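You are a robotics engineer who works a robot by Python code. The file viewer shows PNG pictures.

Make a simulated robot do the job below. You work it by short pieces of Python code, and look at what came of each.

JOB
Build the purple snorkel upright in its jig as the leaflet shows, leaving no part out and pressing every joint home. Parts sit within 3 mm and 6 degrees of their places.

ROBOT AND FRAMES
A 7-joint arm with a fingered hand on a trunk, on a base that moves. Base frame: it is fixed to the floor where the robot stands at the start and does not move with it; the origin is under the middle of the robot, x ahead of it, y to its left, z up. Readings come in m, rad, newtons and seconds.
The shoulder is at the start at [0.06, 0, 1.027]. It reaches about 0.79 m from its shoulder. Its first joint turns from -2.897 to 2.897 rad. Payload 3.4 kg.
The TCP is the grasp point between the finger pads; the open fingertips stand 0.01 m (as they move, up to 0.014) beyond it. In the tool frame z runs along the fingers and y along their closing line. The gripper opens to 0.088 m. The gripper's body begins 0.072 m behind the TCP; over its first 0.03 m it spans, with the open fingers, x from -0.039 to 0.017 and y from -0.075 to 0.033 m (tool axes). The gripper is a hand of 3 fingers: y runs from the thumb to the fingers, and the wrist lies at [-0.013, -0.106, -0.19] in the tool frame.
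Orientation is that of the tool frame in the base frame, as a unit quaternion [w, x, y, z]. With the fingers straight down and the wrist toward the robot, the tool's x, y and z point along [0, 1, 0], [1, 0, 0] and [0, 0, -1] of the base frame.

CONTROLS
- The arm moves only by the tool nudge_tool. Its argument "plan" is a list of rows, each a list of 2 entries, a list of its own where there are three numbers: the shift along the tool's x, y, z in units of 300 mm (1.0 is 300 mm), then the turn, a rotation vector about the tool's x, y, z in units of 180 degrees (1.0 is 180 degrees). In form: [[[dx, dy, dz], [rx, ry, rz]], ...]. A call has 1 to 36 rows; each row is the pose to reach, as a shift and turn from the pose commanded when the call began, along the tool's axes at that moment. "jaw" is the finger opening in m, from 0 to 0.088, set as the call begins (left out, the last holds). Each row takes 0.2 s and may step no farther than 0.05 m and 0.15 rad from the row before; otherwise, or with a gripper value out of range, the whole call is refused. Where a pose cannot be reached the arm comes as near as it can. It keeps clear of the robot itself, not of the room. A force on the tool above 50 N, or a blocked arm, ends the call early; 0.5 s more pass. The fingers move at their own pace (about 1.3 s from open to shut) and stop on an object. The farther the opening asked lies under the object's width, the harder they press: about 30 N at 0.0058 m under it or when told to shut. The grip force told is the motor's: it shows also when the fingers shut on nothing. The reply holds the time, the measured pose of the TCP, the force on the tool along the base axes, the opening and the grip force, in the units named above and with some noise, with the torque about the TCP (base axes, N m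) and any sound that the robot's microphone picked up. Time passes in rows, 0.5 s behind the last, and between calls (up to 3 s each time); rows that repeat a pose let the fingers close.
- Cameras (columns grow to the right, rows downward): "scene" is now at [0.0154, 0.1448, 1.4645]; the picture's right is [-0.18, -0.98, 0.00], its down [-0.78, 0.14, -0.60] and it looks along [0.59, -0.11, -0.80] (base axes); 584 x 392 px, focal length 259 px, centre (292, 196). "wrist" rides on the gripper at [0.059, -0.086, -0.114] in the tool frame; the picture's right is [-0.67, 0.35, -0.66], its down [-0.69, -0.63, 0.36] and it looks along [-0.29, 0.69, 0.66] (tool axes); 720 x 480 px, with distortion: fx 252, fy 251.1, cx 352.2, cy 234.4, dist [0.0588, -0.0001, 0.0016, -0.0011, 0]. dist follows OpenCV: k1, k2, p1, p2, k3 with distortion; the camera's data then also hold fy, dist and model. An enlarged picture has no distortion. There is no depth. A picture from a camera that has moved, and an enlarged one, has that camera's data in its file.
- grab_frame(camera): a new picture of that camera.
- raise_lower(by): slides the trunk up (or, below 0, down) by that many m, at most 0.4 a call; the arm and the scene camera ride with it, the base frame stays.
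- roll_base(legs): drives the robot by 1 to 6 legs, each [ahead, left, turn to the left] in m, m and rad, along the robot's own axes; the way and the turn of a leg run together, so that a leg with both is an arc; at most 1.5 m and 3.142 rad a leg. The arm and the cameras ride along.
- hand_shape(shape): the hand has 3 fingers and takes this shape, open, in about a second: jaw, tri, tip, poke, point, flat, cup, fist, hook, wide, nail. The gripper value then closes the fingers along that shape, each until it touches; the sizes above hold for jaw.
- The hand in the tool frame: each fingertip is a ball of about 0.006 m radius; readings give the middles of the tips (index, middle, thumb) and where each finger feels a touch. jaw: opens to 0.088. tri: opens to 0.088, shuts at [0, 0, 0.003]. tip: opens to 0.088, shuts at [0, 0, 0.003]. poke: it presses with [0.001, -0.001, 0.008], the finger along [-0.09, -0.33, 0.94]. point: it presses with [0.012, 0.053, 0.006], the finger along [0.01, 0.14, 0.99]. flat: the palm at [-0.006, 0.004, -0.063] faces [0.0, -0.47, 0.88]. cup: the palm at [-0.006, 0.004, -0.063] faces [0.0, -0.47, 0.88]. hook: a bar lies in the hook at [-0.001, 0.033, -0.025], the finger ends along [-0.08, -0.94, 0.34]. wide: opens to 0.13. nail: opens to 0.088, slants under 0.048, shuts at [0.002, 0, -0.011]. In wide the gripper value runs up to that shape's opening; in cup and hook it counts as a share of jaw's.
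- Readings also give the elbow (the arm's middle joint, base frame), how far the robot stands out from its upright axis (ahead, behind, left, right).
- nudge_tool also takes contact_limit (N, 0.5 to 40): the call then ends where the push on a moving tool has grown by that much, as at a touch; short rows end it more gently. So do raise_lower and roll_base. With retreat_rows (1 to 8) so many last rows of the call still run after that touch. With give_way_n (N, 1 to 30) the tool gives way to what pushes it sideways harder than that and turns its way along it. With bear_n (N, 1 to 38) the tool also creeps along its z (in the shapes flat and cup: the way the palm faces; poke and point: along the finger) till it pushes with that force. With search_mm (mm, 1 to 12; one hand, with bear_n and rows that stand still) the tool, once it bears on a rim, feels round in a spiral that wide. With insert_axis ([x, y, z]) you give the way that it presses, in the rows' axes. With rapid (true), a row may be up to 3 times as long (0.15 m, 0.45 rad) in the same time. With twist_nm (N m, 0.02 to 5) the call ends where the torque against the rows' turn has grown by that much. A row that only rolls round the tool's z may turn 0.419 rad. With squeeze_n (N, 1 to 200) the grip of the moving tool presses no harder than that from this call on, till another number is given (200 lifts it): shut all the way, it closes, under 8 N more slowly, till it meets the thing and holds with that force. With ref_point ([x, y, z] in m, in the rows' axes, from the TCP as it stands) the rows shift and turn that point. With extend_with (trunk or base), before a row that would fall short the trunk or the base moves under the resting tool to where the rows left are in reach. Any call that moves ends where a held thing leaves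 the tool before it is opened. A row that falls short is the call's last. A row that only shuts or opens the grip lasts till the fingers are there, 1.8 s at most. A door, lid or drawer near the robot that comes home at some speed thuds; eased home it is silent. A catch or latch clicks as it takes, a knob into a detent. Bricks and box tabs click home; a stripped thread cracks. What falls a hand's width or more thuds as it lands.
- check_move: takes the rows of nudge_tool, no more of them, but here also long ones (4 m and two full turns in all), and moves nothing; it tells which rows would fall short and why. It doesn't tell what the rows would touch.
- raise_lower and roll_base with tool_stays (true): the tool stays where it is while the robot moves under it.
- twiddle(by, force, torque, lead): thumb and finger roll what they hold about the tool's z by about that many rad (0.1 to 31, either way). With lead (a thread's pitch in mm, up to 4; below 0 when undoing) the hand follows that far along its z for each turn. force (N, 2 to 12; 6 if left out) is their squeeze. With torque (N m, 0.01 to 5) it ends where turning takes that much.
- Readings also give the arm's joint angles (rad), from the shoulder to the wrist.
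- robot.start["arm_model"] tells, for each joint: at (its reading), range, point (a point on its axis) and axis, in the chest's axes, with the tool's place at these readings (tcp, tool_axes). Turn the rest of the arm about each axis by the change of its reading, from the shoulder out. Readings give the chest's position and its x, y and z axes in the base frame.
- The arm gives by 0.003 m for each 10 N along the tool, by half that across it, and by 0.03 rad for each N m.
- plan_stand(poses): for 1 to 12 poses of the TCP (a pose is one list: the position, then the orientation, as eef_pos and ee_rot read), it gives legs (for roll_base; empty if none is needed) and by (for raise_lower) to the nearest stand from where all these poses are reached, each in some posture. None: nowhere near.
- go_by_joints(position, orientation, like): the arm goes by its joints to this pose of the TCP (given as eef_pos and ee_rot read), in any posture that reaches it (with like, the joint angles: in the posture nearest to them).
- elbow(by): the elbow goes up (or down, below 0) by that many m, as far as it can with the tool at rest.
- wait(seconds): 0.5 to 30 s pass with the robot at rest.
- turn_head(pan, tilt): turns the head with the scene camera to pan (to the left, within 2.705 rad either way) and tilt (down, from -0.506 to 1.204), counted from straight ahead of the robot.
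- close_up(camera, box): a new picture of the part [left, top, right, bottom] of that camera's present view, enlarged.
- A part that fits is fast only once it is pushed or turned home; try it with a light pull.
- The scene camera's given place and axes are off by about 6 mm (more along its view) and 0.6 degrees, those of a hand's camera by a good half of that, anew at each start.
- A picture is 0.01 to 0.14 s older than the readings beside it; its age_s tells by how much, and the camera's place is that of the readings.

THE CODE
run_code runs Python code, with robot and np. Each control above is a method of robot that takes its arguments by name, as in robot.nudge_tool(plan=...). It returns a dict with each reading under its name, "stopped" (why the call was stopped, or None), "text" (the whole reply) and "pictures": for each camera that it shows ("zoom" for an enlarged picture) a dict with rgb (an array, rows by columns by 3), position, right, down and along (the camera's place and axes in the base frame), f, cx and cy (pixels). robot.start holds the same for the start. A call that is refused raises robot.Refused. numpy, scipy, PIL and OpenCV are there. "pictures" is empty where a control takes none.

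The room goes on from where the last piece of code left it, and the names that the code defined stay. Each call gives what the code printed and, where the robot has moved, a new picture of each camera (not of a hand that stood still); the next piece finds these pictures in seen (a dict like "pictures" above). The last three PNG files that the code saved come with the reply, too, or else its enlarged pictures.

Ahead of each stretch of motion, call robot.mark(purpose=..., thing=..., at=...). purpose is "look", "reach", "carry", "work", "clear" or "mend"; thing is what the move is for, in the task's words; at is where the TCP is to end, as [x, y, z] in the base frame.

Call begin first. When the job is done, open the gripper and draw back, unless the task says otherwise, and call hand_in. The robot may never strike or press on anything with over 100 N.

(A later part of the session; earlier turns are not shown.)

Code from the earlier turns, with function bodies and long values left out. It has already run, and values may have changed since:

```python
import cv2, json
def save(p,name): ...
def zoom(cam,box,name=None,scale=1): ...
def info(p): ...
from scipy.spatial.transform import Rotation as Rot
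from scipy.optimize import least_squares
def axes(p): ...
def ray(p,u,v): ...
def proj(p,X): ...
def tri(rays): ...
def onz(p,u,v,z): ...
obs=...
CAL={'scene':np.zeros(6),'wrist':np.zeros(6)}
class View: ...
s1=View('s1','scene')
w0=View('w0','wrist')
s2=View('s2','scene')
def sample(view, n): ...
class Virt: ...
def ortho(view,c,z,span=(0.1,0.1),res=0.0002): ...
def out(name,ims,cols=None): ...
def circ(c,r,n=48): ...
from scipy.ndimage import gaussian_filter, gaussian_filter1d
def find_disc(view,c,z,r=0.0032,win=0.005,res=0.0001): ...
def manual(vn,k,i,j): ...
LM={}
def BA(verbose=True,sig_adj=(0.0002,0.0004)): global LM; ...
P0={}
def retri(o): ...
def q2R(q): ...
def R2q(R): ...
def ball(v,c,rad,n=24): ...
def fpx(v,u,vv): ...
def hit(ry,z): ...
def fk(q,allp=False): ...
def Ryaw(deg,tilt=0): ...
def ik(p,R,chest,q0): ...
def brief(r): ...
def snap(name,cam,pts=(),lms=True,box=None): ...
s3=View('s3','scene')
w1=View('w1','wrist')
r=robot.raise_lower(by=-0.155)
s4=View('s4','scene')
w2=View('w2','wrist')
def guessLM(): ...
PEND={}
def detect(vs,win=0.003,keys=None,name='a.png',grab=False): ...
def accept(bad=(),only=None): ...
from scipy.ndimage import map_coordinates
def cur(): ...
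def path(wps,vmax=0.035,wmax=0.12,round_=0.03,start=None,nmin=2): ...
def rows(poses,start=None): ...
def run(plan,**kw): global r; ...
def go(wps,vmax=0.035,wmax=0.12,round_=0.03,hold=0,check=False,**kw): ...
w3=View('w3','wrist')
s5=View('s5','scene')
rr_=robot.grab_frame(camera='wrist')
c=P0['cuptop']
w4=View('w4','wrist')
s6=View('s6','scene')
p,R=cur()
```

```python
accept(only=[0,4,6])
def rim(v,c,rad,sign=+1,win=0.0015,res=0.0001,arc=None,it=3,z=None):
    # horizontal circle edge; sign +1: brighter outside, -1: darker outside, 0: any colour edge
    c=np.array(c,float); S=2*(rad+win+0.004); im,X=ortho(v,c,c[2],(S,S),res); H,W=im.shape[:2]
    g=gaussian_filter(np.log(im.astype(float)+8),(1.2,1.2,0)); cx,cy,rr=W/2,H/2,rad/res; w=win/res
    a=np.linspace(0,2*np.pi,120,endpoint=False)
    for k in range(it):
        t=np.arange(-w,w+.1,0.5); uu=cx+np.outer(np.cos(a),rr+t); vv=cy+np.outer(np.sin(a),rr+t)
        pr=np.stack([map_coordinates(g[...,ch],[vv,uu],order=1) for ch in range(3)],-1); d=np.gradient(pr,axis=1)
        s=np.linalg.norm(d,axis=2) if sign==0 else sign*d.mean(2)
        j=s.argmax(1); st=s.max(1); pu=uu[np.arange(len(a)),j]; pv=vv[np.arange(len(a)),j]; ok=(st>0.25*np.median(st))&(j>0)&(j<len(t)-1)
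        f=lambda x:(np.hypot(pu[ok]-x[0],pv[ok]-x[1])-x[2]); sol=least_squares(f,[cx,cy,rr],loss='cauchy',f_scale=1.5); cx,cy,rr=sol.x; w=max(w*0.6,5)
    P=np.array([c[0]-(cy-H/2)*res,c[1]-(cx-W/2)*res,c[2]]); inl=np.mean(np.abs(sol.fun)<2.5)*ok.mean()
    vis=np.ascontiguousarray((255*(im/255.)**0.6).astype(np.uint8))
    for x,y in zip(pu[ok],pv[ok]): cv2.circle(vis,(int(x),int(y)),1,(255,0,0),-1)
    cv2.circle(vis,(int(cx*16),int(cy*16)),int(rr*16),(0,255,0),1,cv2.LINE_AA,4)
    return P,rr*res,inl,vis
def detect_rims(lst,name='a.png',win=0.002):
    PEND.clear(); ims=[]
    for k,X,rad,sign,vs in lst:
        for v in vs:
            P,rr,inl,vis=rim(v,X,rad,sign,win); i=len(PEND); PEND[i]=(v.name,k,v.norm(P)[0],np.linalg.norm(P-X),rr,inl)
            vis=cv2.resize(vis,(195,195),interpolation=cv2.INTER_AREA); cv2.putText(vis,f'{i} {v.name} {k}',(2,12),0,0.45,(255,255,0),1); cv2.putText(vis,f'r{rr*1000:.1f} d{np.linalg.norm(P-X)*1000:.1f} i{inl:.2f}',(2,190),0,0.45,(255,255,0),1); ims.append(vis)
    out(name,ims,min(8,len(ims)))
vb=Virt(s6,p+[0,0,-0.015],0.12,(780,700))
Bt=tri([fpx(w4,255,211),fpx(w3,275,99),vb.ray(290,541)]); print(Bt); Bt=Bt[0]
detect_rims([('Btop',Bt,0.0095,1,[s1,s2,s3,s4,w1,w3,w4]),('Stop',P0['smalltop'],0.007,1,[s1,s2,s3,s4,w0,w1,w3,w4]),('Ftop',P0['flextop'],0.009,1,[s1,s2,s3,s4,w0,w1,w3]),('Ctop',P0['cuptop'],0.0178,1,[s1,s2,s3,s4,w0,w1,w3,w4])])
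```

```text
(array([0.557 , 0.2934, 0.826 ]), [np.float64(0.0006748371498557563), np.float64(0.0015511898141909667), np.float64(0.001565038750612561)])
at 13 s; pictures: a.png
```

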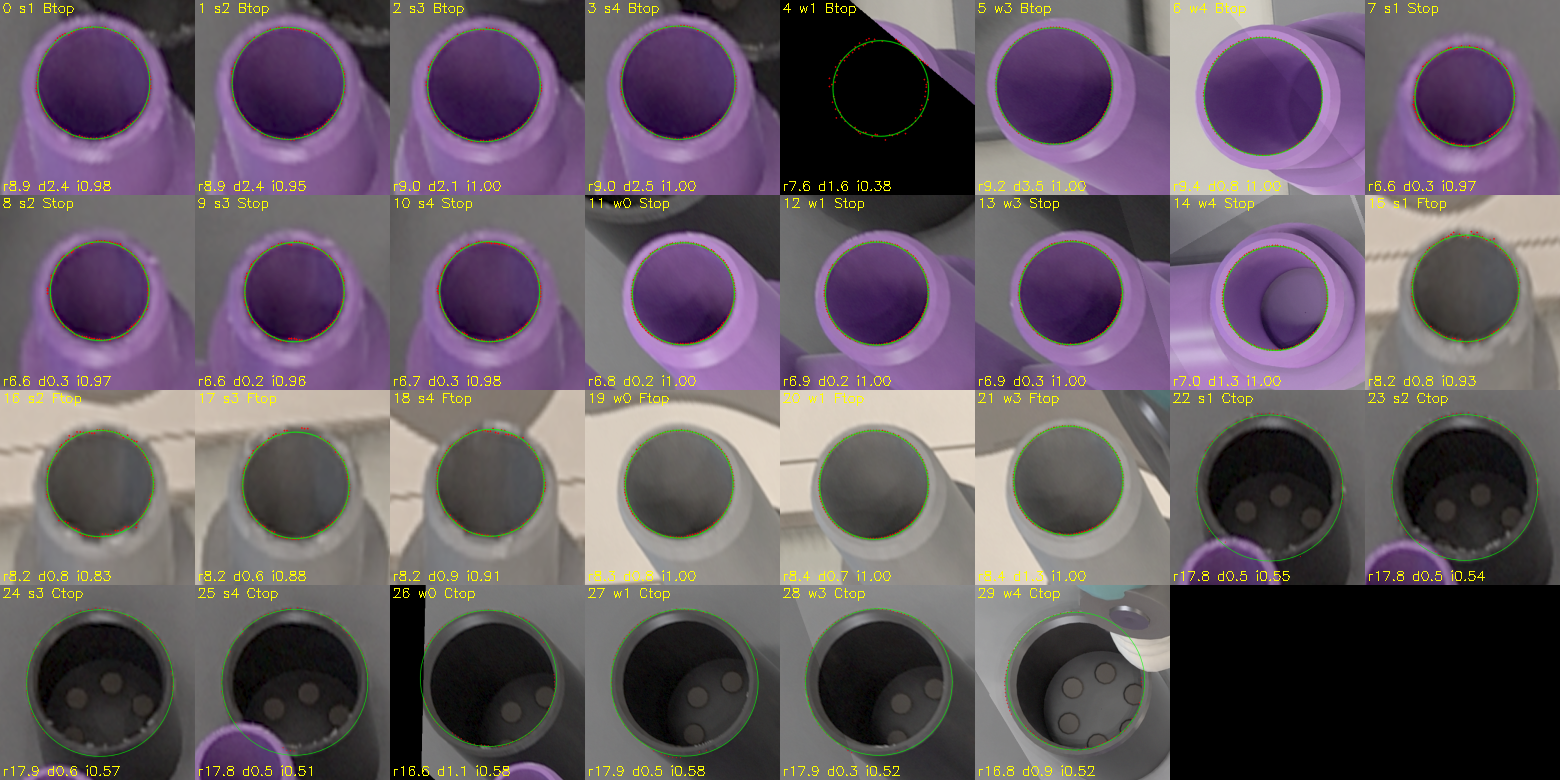

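```python
accept(bad=[4]+list(range(22,30)))
BA(sig_adj=(0.0004,0.0006)); print({k:LM[k] for k in ['Btop','Stop','Ftop']}); print('scene',CAL)
# generic edge-based model fit
def feat_pts(feats,T,cam):
    # returns points, tangents (world) for features of a body of revolution
    c=np.linalg.inv(T)@np.r_[cam,1]; az=np.arctan2(c[1],c[0]); D=np.hypot(c[0],c[1]); P=[];Tn=[];Id=[]
    for i,f in enumerate(feats):
        if f[0]=='circ':
            _,rad,z,a0,a1=f[:5]; n=max(4,int(abs(a1-a0)/7)); a=az+np.radians(np.linspace(a0,a1,n))
            P.append(np.c_[rad*np.cos(a),rad*np.sin(a),np.full(n,z)]); Tn.append(np.c_[-np.sin(a),np.cos(a),np.zeros(n)]); Id+=[i]*n
        elif f[0]=='limb':
            _,rad,z0,z1,n=f[:5]
            for sg in (f[5] if len(f)>5 else (1,-1)):
                a=az+sg*np.arccos(min(1,rad/D)); z=np.linspace(z0,z1,n)
                P.append(np.c_[np.full(n,rad*np.cos(a)),np.full(n,rad*np.sin(a)),z]); Tn.append(np.tile([0,0,1.],(n,1))); Id+=[i]*n
    P=np.vstack(P)@T[:3,:3].T+T[:3,3]; Tn=np.vstack(Tn)@T[:3,:3].T
    return P,Tn,np.array(Id)
def mkT(x):
    T=np.eye(4); T[:3,:3]=Rot.from_rotvec([x.get('rx',0),x.get('ry',0),0]).as_matrix(); T[:3,3]=[x['x'],x['y'],x['z']]; return T
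def fit(model,x,free,vs,center,span,wins=(0.002,0.0012,0.0007,0.0005),size=(520,520),name='a.png',pre=None,prior=None,gamma=0.6,cols=3,mask=None,quiet=False):
    x=dict(x); pre=pre or {}
    TT=lambda v,x: pre.get(v.name,np.eye(4))@mkT(x)
    vts=[Virt(v,(TT(v,x)@np.r_[0,0,center,1])[:3],span,size) for v in vs]
    gs=[gaussian_filter(np.log(vt.img.astype(float)+12),(1.,1.,0)) for vt in vts]
    for w in wins:
        data=[]
        for v,vt,g in zip(vs,vts,gs):
            P,Tn,Id=feat_pts(model(x,v),TT(v,x),v.pose()[0]); q=vt.px(P); t=vt.px(P+Tn*1e-4)-q; t/=np.linalg.norm(t,axis=1)[:,None]+1e-12; nn=np.c_[t[:,1],-t[:,0]]
            s=np.arange(-w*1000/vt.mm,w*1000/vt.mm+.01,0.25); pr=0
            for o in (-2,0,2):
                uu=q[:,:1]+nn[:,:1]*s+t[:,:1]*o; vv=q[:,1:]+nn[:,1:]*s+t[:,1:]*o
                pr=pr+np.stack([map_coordinates(g[...,ch],[vv,uu],order=1,mode='nearest') for ch in range(3)],-1)/3
            d=np.linalg.norm(np.gradient(pr,axis=1),axis=2)*4; d=gaussian_filter1d(d,1.5,axis=1); j=(d*np.exp(-.5*(s/s.max())**2*0.6)).argmax(1); st=d[np.arange(len(j)),j]
            ok=(j>0)&(j<len(s)-1)&(st>0.012)&(q>3).all(1)&(q<np.array(size)-3).all(1)
            if mask and v.name in mask:
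                for (l,tp_,rr,b) in mask[v.name]: ok&=~((q[:,0]>l)&(q[:,0]<rr)&(q[:,1]>tp_)&(q[:,1]<b))
            data.append((q+nn*s[j][:,None],nn,ok))
        x0=dict(x)
        def res(y):
            xx=dict(x0); xx.update(zip(free,y)); o=[]
            for v,vt,(e,nn,ok) in zip(vs,vts,data):
                P,_,_=feat_pts(model(xx,v),TT(v,xx),v.pose()[0]); o.append((((vt.px(P)-e)*nn).sum(1)*vt.mm)[ok])
            if prior: o.append(np.array([(xx[k]-m)/sd*0.15 for k,(m,sd) in prior.items()]))
            return np.concatenate(o)
        sol=least_squares(res,[x.get(k,0) for k in free],loss='cauchy',f_scale=max(0.15,w*200),x_scale=[0.02 if k in('rx','ry') else 0.001 for k in free]); x.update(zip(free,map(float,sol.x)))
    ims=[]
    for v,vt,(e,nn,ok) in zip(vs,vts,data):
        P,_,_=feat_pts(model(x,v),TT(v,x),v.pose()[0]); im=vt.show([P],gamma=gamma,grid=50)
        for q in e[ok]: cv2.circle(im,(int(round(q[0])),int(round(q[1]))),0,(255,0,0),-1)
        ims.append(im)
    if name: out(name,ims,min(cols,len(ims)))
    sd=np.sqrt(np.diag(np.linalg.pinv(sol.jac.T@sol.jac)))*0.2
    if not quiet: print({k:(round(x[k]*1000,2),round(float(s_)*1000,2)) for k,s_ in zip(free,sd)},'med',round(float(np.median(np.abs(sol.fun))),3),'n',len(sol.fun))
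    return x
ZM=LM['lFL'][2]-0.0004; print('mat z',ZM)
for k,o in obs.items(): P0[k]=retri(o)[0]
mCup=lambda x,v:[('circ',x['R'],x['H'],100,260),('limb',x['R'],0.002,x['H']-.002,10),('circ',x['R'],0.0005,-70,70)]
cup=fit(mCup,dict(x=P0['cuptop'][0],y=P0['cuptop'][1],z=ZM,R=0.0178,H=0.0205),['x','y','z','R','H'],[s3,s4,w1,w3,w4],0.01,0.06)
```

```text
cost 44.1 n 257
scene [ 2.5722 -0.7417 -7.0084 12.3422 15.6068 11.31  ] sd [0.5 2.1 2.1 0.6 1.5 1.6]
wrist [ 1.8633 -0.3344  2.7497 -1.2074 -4.7701  6.0969] sd [1.9 1.2 2.  1.4 0.9 1.5]
{'jig': np.float64(0.7624), 'mat': np.float64(0.7584), 'mj': np.float64(0.7619), 'pin': np.float64(0.8156), 'qj': np.float64(0.7578)}
jFL [0.5584 0.1007 0.7624] [0.6 0.8 2.9]
jFR [ 0.568  -0.0107  0.7624] [0.7 0.8 2.9]
jNL [0.4908 0.0949 0.7624] [0.6 0.6 2.9]
jNR [ 0.5004 -0.0165  0.7624] [0.7 0.7 2.9]
pinF [0.5466 0.0478 0.8156] [0.7 0.8 2.9]
pinL [0.5258 0.0824 0.8156] [0.6 0.7 2.9]
pinN [0.5111 0.0447 0.8156] [0.6 0.7 2.9]
worst [(('w0', 'lFR'), [-0.44, 0.15]), (('s1', 'lNR'), [0.3, 0.29]), (('s2', 'rNL'), [0.11, 0.37]), (('s1', 'lFR'), [0.12, 0.32]), (('s3', 'pinN'), [0.23, -0.17]), (('s2', 'rNR'), [-0.15, 0.22])]
s3 [-0.    0.04  0.12  0.04  0.03  0.01]
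s4 [ 0.03 -0.15  0.   -0.01 -0.02  0.14]
s5 [-0.04 -0.1  -0.01  0.13  0.12 -0.05]
w0 [-0.38 -0.08  0.2   0.68 -1.26  0.38]
w1 [ 0.49 -0.42 -0.47 -0.47 -0.18 -1.15]
w2 [-0.09  0.86  0.04  0.16  0.57  0.09]
w3 [-0.2  -0.02  0.2  -0.45  0.66  0.14]
w4 [ 0.26 -0.12  0.    0.09 -0.11  0.33]
{'Btop': array([0.5579, 0.2928, 0.8279]), 'Stop': array([0.5619, 0.2471, 0.8158]), 'Ftop': array([0.6713, 0.1976, 0.838 ])}
scene {'scene': array([ 0.0026, -0.0007, -0.007 ,  0.0123,  0.0156,  0.0113]), 'wrist': array([ 0.0019, -0.0003,  0.0027, -0.0012, -0.0048,  0.0061])}
mat z 0.7579761521610108
{'x': (622.6, 0.06), 'y': (289.27, 0.05), 'z': (758.45, 0.1), 'R': (17.7, 0.03), 'H': (17.44, 0.12)} med 0.112 n 264
at 13 s; pictures: a.png
```

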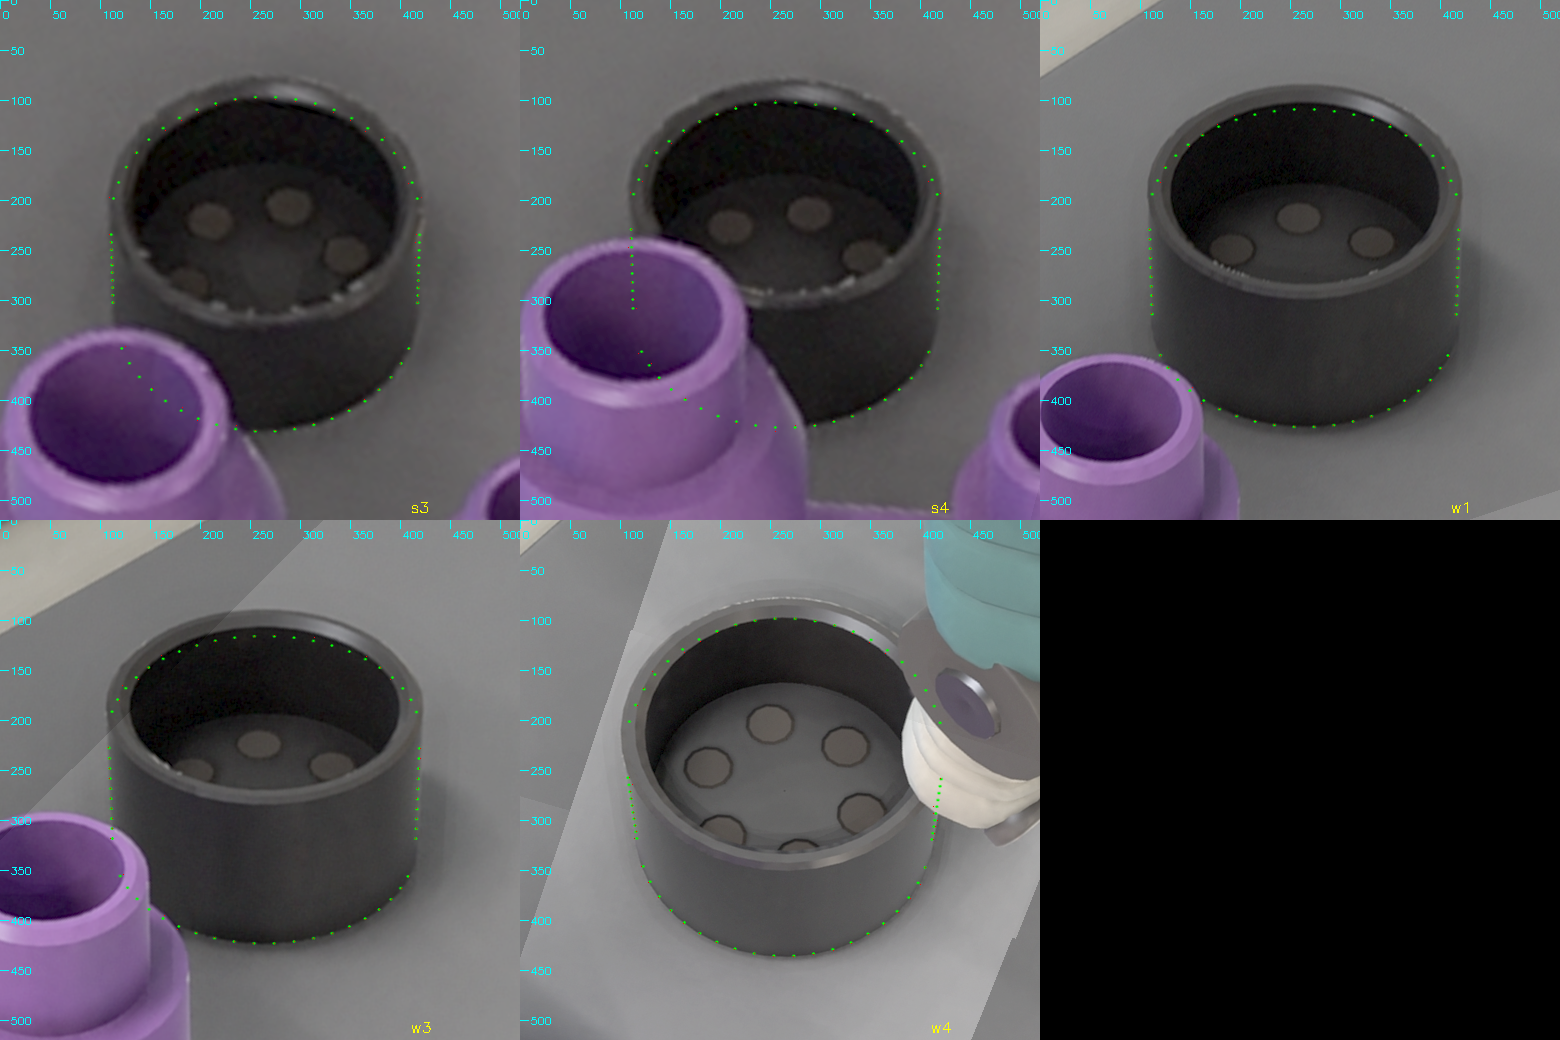

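```python
mCup=lambda x,v:[('circ',x['R'],x['H']-0.0004,100,260),('limb',x['R'],0.002,x['H']-.002,10),('circ',x['R'],0.0005,-70,70),('circ',x['ri'],x['H']-x['ch'],100,260)]
cup=fit(mCup,dict(cup,H=0.0205,ri=0.0153,ch=0.0015),['x','y','z','R','H','ri','ch'],[s3,s4,w1,w3,w4],0.01,0.06,wins=(0.0007,0.0005),name='c.png')
# tool pose from the wrist camera's given pose
def toolT(rr): 
    T=np.eye(4); T[:3,:3]=q2R(rr['ee_rot']); T[:3,3]=rr['eef_pos']; return T
def camT(v):
    T=np.eye(4); T[:3,:3]=v.R0; T[:3,3]=v.p0; return T
for v,rr in [(w3,w3.r),(w4,w4.r)]:
    C=np.linalg.inv(toolT(rr))@camT(v); print(C[:3,3],Rot.from_matrix(C[:3,:3]).as_rotvec())
pw=robot.start['pictures']['wrist']; T=np.eye(4); T[:3,:3]=axes(pw); T[:3,3]=pw['position']; C=np.linalg.inv(toolT(robot.start))@T; print(C[:3,3],Rot.from_matrix(C[:3,:3]).as_rotvec())
pw=seen['wrist']; print(pw['position'],w4.p0,pw['age_s'],w4.full['age_s'])
p,R=cur(); tips=p+np.array(r['fingertips'])@R.T
FV=[Virt(v,c,0.04,(500,500)) for c in ((tips[0]+tips[1])/2+[0,0,.005],tips[2]+[0,0,.005]) for v in (s6,w4)]
out('a.png',[f.show([ball(f.view,t,0.006) for t in tips],gamma=0.6,grid=50) for f in FV],2)
```

```text
{'x': (622.6, 0.05), 'y': (289.3, 0.04), 'z': (758.45, 0.09), 'R': (17.72, 0.03), 'H': (21.51, 0.11), 'ri': (15.27, 0.07), 'ch': (1.05, 0.12)} med 0.075 n 395
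[ 0.0599 -0.0871 -0.1143] [-0.7214  0.8172  2.2824]
[ 0.0601 -0.0862 -0.1132] [-0.7257  0.8176  2.2794]
[ 0.0605 -0.0876 -0.1132] [-0.7292  0.8178  2.2815]
[0.5469 0.2176 0.9299] [0.5469 0.2176 0.9299] 0.025 0.025
at 13 s; pictures: c.png, a.png
```

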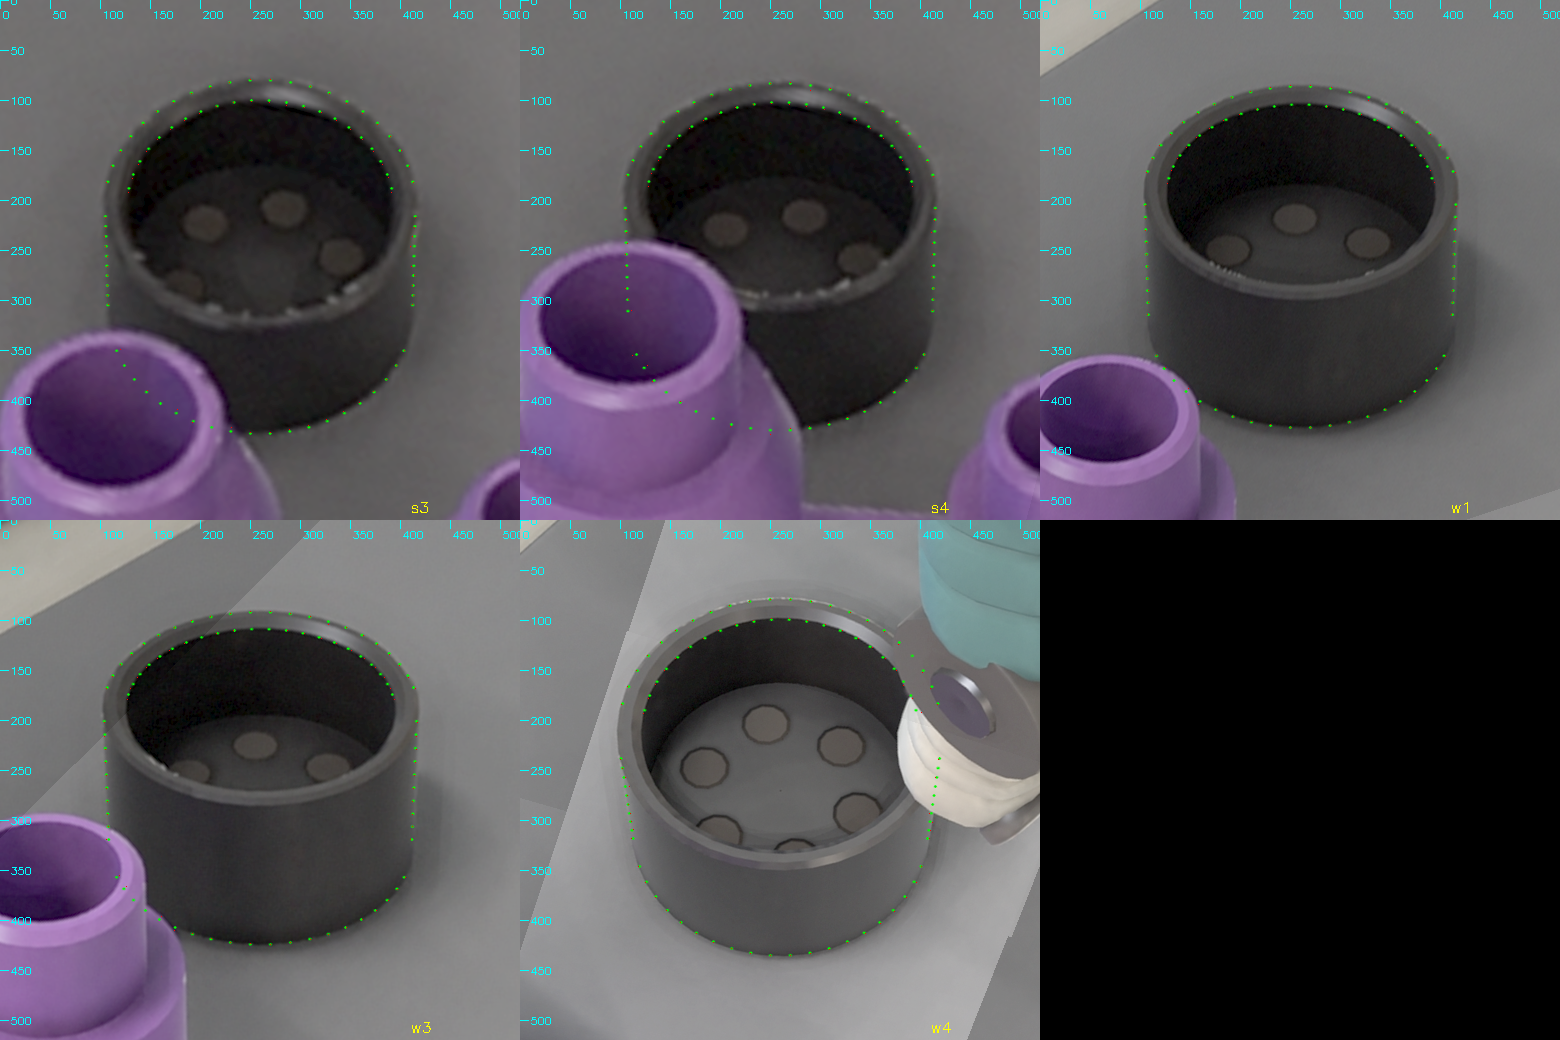

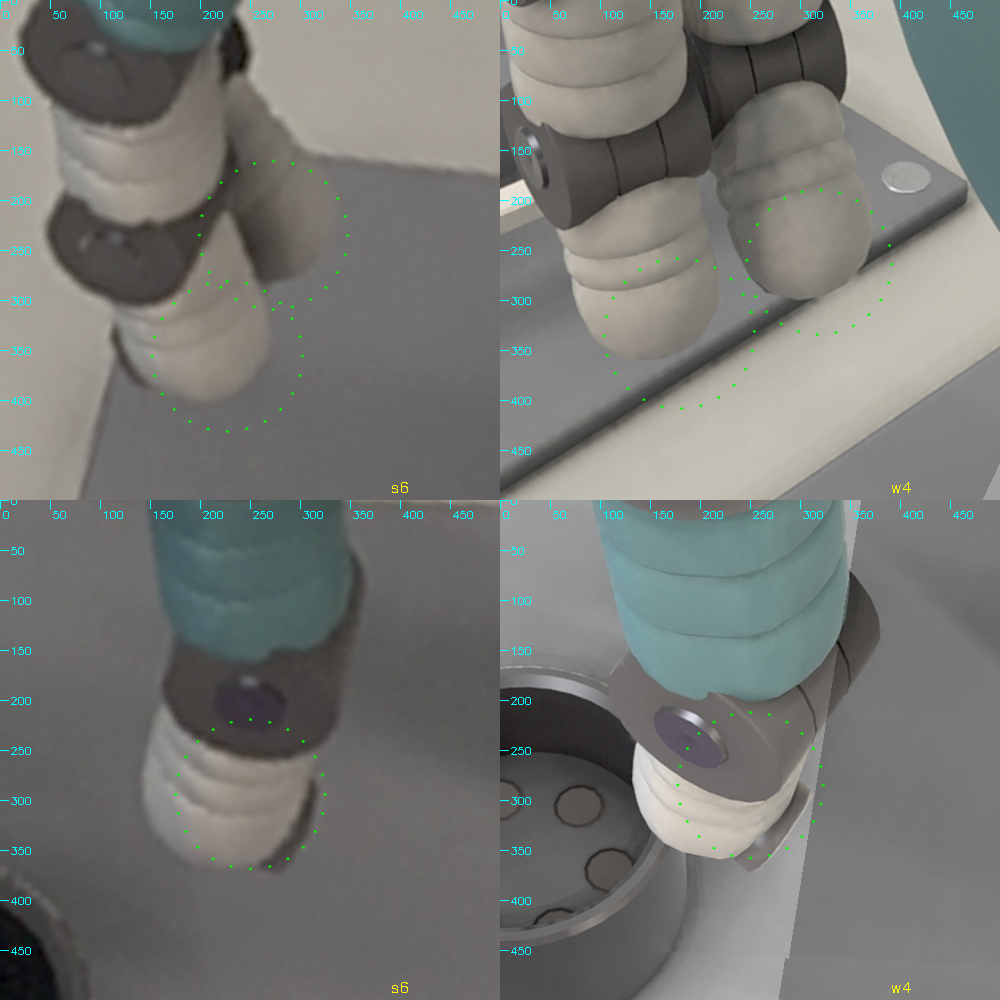

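```python
def circum(a,b,c):
    A=2*np.array([b[:2]-a[:2],c[:2]-a[:2]]); y=np.array([b[:2]@b[:2]-a[:2]@a[:2],c[:2]@c[:2]-a[:2]@a[:2]]); o=np.linalg.solve(A,y); return o,np.linalg.norm(o-a[:2])
JC,JRr=circum(LM['pinL'],LM['pinF'],LM['pinN']); d=(LM['jFR']+LM['jNR']-LM['jFL']-LM['jNL']); JANG=np.degrees(np.arctan2(d[1],d[0])); print(JC,JRr,JANG)
for k in ('pinL','pinF','pinN'): print(k,np.degrees(np.arctan2(*(LM[k][:2]-JC)[::-1])))
ZP=LM['jFL'][2]-0.0003
mRing=lambda x,v:[('circ',x['Ro'],x['H'],-180,180),('circ',x['Ro'],0,-70,70),('circ',x['ri'],x['H'],-180,180),('circ',x['rf'],x['zf'],130,230)]
jig=fit(mRing,dict(x=JC[0],y=JC[1],z=ZP,Ro=0.0253,ri=0.019,H=0.011,rf=0.0183,zf=0.0),['x','y','z','Ro','ri','H','zf'],[s3,s4,w0,w1,w2,w3],0.008,0.07,wins=(0.0012,0.0007,0.0005),gamma=1.5)
```

```text
[0.5277 0.06  ] 0.022502764193680653 -85.09050433977606
pinL 94.70220299480823
pinF -32.8235548786558
pinN -137.3809948575646
{'x': (527.81, 0.04), 'y': (60.02, 0.02), 'z': (762.25, 0.11), 'Ro': (25.89, 0.04), 'ri': (18.37, 0.02), 'H': (10.53, 0.1), 'zf': (0.21, 0.11)} med 0.066 n 638
at 13 s; pictures: a.png
```

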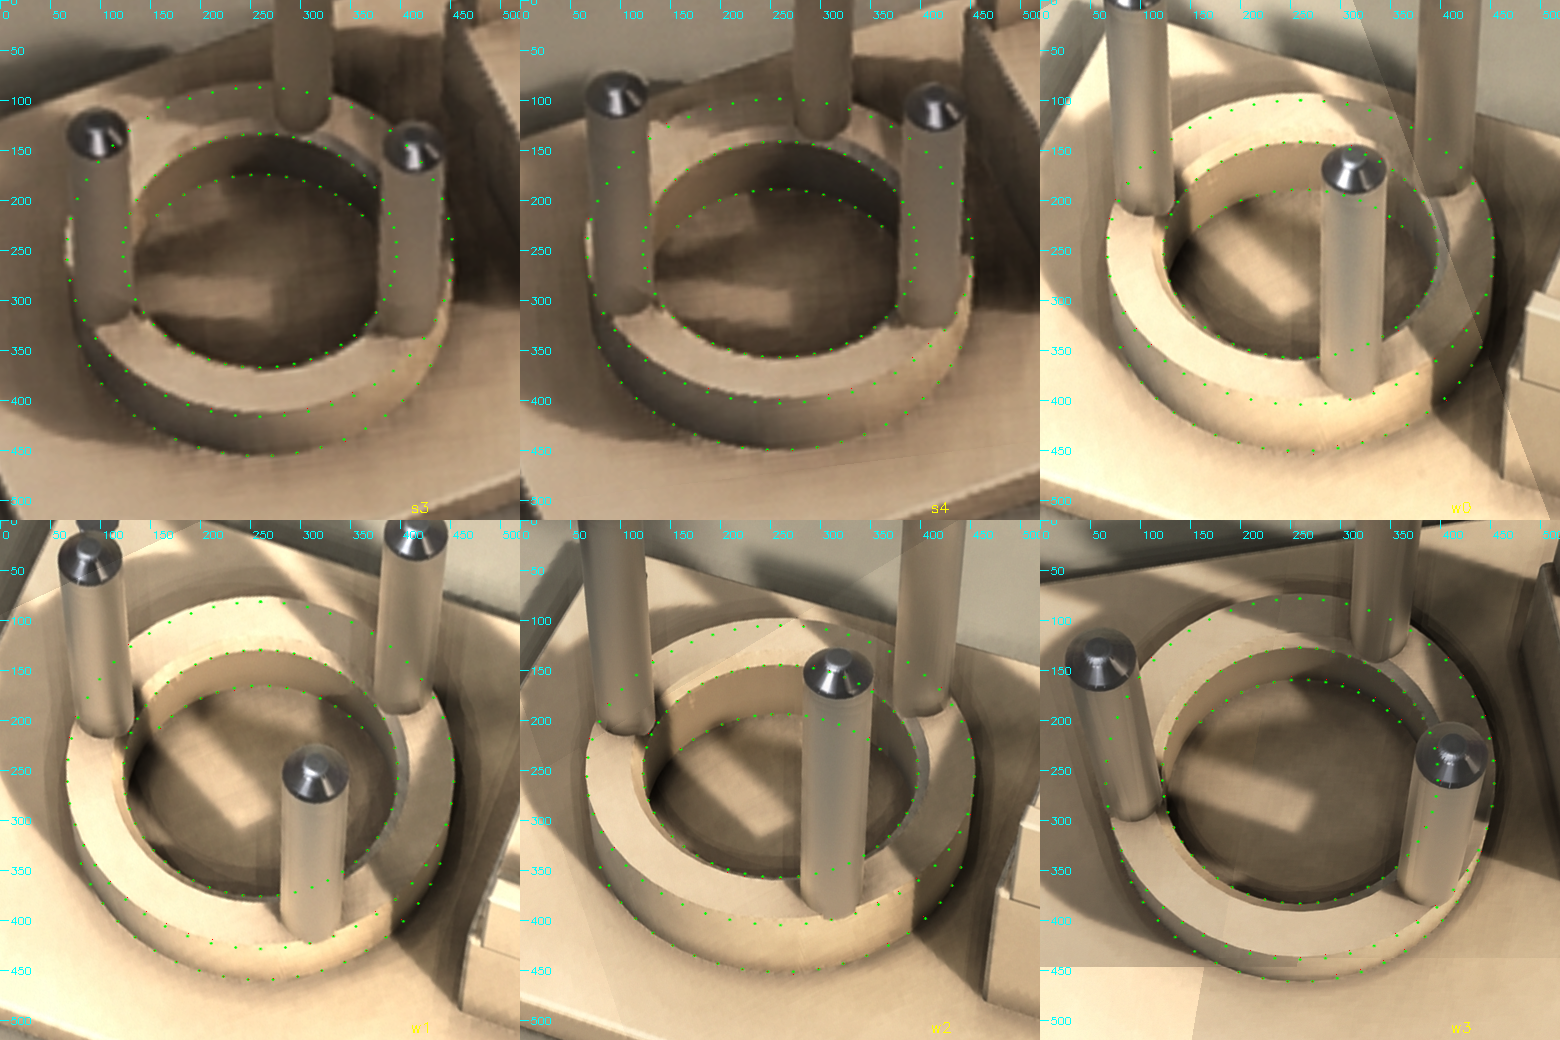

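```python
C=np.linalg.inv(toolT(robot.start))@T
C[:3,3]=[0.0605,-0.0877,-0.1132]; Ci=np.linalg.inv(C)
def vtool(v,adj=True):
    Tc=camT(v)
    if adj:
        A=np.eye(4); A[:3,:3]=Rot.from_rotvec(v.adj[3:]).as_matrix(); A[:3,3]=v.adj[:3]; Tc=Tc@A
    return Tc@Ci
def cur():
    pw=robot.grab_frame(camera='wrist')['pictures']['wrist']; Tc=np.eye(4); Tc[:3,:3]=axes(pw); Tc[:3,3]=pw['position']; Tt=Tc@Ci
    return Tt[:3,3].copy(),Tt[:3,:3].copy()
def go(wps,vmax=0.035,wmax=0.12,round_=0.03,hold=0,check=False,**kw):
    st=cur(); ps=path(wps,vmax,wmax,round_,start=st); ps+= [ps[-1]]*hold; pl=rows(ps,st)
    if check:
        print(len(pl),robot.check_move(plan=pl)['text']); return
    run(pl,**kw); p,R=cur(); print('   now',p,'err mm',np.round((p-ps[-1][0])*1000,1),'mrad',np.round(Rot.from_matrix(R@ps[-1][1].T).as_rotvec()*1000,1))
Tt=vtool(w4); print(Tt[:3,3],Rot.from_matrix(Tt[:3,:3]@Ryaw(80).T).as_rotvec()*1000, cur()[0])
for nm,a,b in [('index',(0,203,333),(1,145,288)),('middle',(0,268,218),(1,303,230)),('thumb',(2,218,293),(3,205,282))]:
    X,e=tri([FV[a[0]].ray(a[1],a[2]),FV[b[0]].ray(b[1],b[2])]); print(nm,(np.linalg.inv(Tt)@np.r_[X,1])[:3],np.round(e,4))
print(r['fingertips'])
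```

```text
[0.6221 0.2934 0.817 ] [-1.1458 -2.4455 -0.513 ] [0.6221 0.2933 0.8168]
index [ 0.0079  0.0312 -0.0009] [0.0003 0.0003]
middle [-0.0067  0.0321 -0.0005] [0.0003 0.0003]
thumb [ 0.0033 -0.0355 -0.0007] [0. 0.]
[[0.0055, 0.032, 0.0038], [-0.0085, 0.0343, 0.0036], [-0.0007, -0.0352, 0.0027]]
at 13 s; pictures: none, as the robot has not moved
```

```python
tipsOpen=np.array(robot.start['fingertips']); tips56=np.array(r['fingertips'])
ims=[]; FV2={}
for sv,wv,tp_ in [(s2,w0,tipsOpen),(s4,w2,tipsOpen),(s5,w3,tips56),(s6,w4,tips56)]:
    Tt=vtool(wv); tips=tp_@Tt[:3,:3].T+Tt[:3,3]
    for j,c in enumerate(((tips[0]+tips[1])/2,tips[2])):
        for v in (sv,wv):
            f=Virt(v,c+[0,0,.003],0.039,(390,390)); FV2[(v.name,j)]=f; ims.append(f.show([ball(v,t,0.006) for t in tips],gamma=0.6,grid=50))
out('a.png',ims,4)
```

```text
at 13 s; pictures: a.png
```

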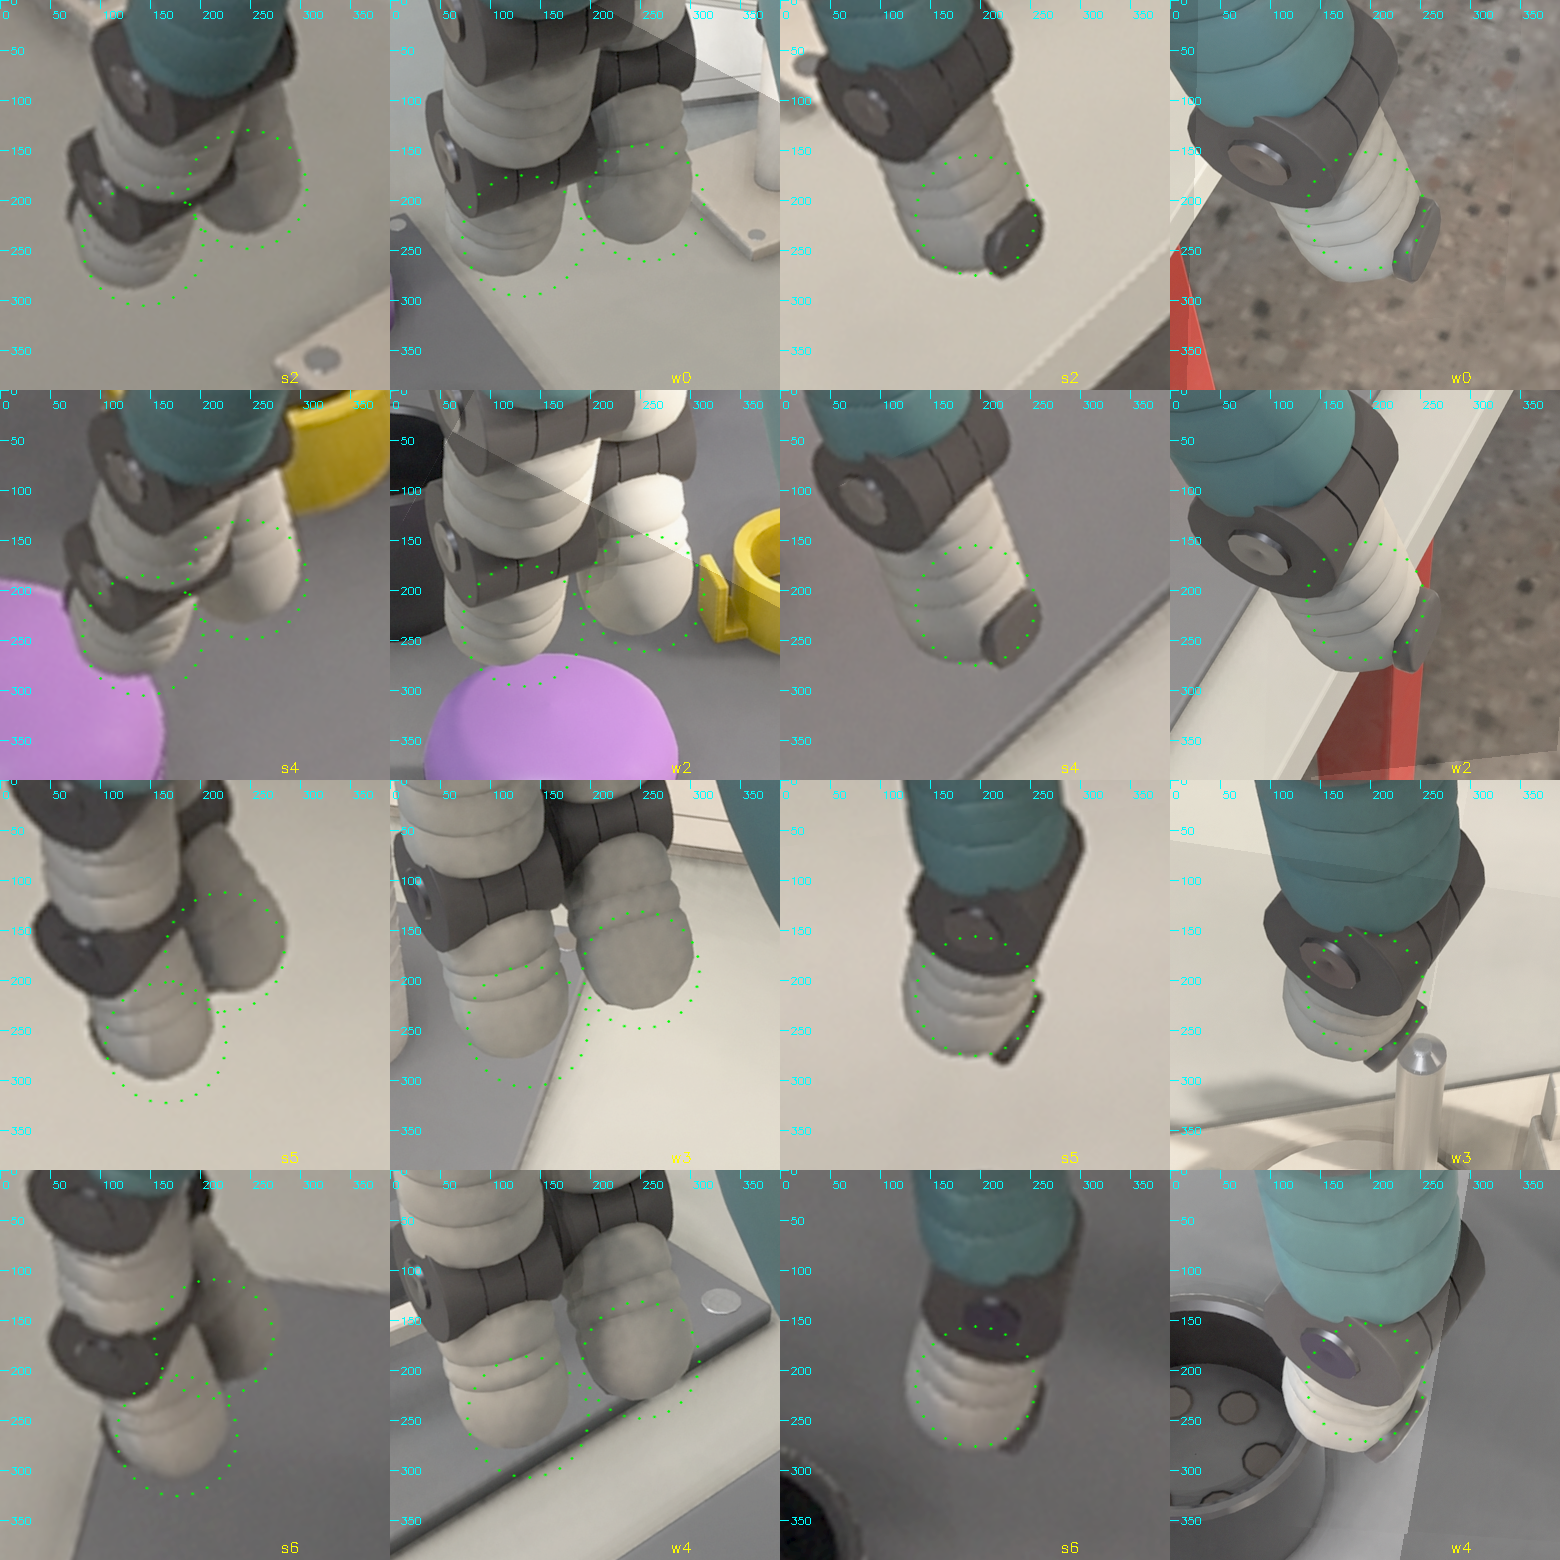

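```python
def tcp_for(pt,R,off): return np.array(pt,float)-R@np.array(off,float)
Rg=Ryaw(80); pg=tcp_for([cup['x'],cup['y'],0.7772],Rg,[-0.001,0,0]); print(pg)
robot.mark(purpose="reach",thing="black cup (step 2)",at=pg.tolist())
go([(pg,Rg)],vmax=0.012,jaw=0.05,contact_limit=6)
Z=[[[0,0,0],[0,0,0]]]
def shut(n,jaw=0.0,rows_=1):
    run(Z*rows_,jaw=jaw,squeeze_n=n); print('   tips',r['fingertips'])
p,R=cur()
if np.linalg.norm(p-pg)<0.0025 and not r['stopped']: shut(12,rows_=2)
print(r['text'])
```

```text
[0.6216 0.2895 0.7772]
t=15.2 | stopped=None | eef_pos=[0.6209, 0.2885, 0.7761] | ee_rot=[-0.002, 0.088, 0.996, 0.0] | ft_force=[0.0, -0.4, 0.8] | moment=[0.0, -0.02, -0.02] | gripper_width=0.0493 | grasp_force=0.0 | joint angles=[-0.284, 0.613, -0.007, 1.386, 0.726, 0.963, -1.487]
   extra {"joints allow a turn about the tool's z of": [2.967, -0.873]}
   now [0.6219 0.2898 0.7767] err mm [ 0.3  0.4 -0.5] mrad [-1.6  3.9 -0.8]
t=16.8 | stopped=None | eef_pos=[0.6207, 0.2884, 0.7759] | ee_rot=[-0.002, 0.088, 0.996, 0.0] | ft_force=[0.4, 1.1, 0.5] | moment=[0.0, -0.01, -0.01] | gripper_width=0.0289 | grasp_force=12.3 | joint angles=[-0.284, 0.614, -0.007, 1.386, 0.726, 0.965, -1.487]
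   extra {'mean force': [0.11, 0.11, -0.01], 'touch': [[0.0039, 0.0154, 0.0027], [-0.0086, 0.016, 0.003], [0.0006, -0.018, 0.0025]], "joints allow a turn about the tool's z of": [2.967, -0.873]}
   tips [[0.0054, 0.0192, 0.003], [-0.009, 0.0198, 0.0027], [0.0008, -0.021, 0.0023]]
t: 16.8
eef_pos: [0.6207, 0.2884, 0.7759]
ee_rot: [-0.002, 0.088, 0.996, 0.0]
ft_force: [0.4, 1.1, 0.5]
mean force: [0.11, 0.11, -0.01]
moment: [0.0, -0.01, -0.01]
gripper_width: 0.0289
grasp_force: 12.3
shape: jaw
fingertips: [[0.0054, 0.0192, 0.003], [-0.009, 0.0198, 0.0027], [0.0008, -0.021, 0.0023]]
touch: [[0.0039, 0.0154, 0.0027], [-0.0086, 0.016, 0.003], [0.0006, -0.018, 0.0025]]
joint angles: [-0.284, 0.614, -0.007, 1.386, 0.726, 0.965, -1.487]
elbow: [0.3312, 0.0995, 1.0642]
joints allow a turn about the tool's z of: [2.967, -0.873]
trunk travel left (down, up): [-0.345, 0.245]
robot x, y, heading: [0.1004, 0.0483, 0.002]
stands out: [0.561, 0.258, 0.288, 0.278]
chest position: [0.0995, 0.0509, 0.8716]
chest axes: [[1.0, 0.0, 0.0], [0.0, 1.0, -0.0008], [0.0, 0.0008, 1.0]]
head pan, tilt: [-0.15, 0.799]
at 17 s; pictures: scene, wrist
```

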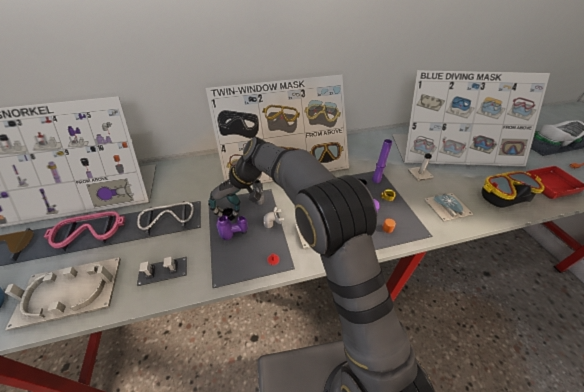

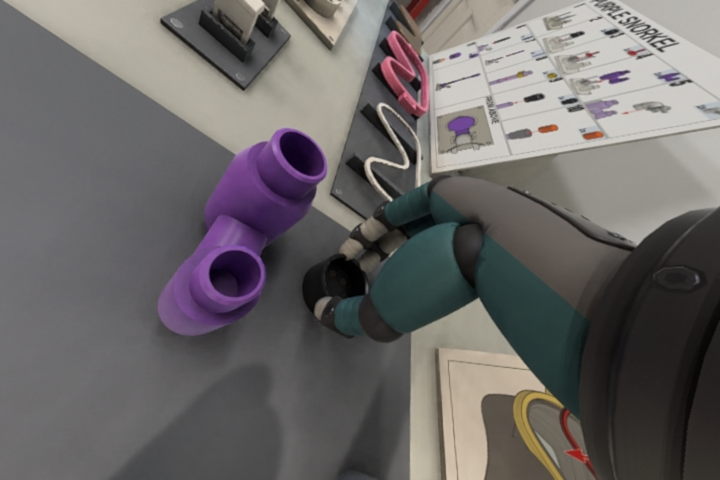

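```python
NV=[6]
def look(pts=(),wbox=None,sbox=None,lm=True,spts=None):
    NV[0]+=1; i=NV[0]
    w=View(f'w{i}','wrist'); s=View(f's{i}','scene'); w.r=r; s.r=r
    if wbox is not None: w.cover(wbox)
    if sbox is not None: s.cover(sbox)
    w.at(np.array(pts)) if len(pts) else None
    sp=pts if spts is None else spts
    s.at(np.array(sp)) if len(sp) else None
    print('views',w.name,s.name); return w,s
w7,s7=look([[cup['x'],cup['y'],0.772]],wbox=[150,110,440,350],sbox=[200,170,280,230])
cup7=fit(mCup,cup,['x','y','z','rx','ry'],[s7,w7],0.02,0.08,wins=(0.001,0.0006),size=(780,780),prior={'rx':(0,0.03),'ry':(0,0.03)})
detect_rims([('Btop',LM['Btop'],0.0093,1,[w7]),('Stop',LM['Stop'],0.007,1,[w7])],name='b.png'); accept()
detect([w7],keys=['s','g'],name='c.png',grab=True)
```

```text
views w7 s7
{'x': (622.45, 0.2), 'y': (288.26, 0.21), 'z': (757.98, 0.21), 'rx': (-51.09, 13.39), 'ry': (-3.6, 13.48)} med 0.214 n 130
at 17 s; pictures: a.png, b.png, c.png
```

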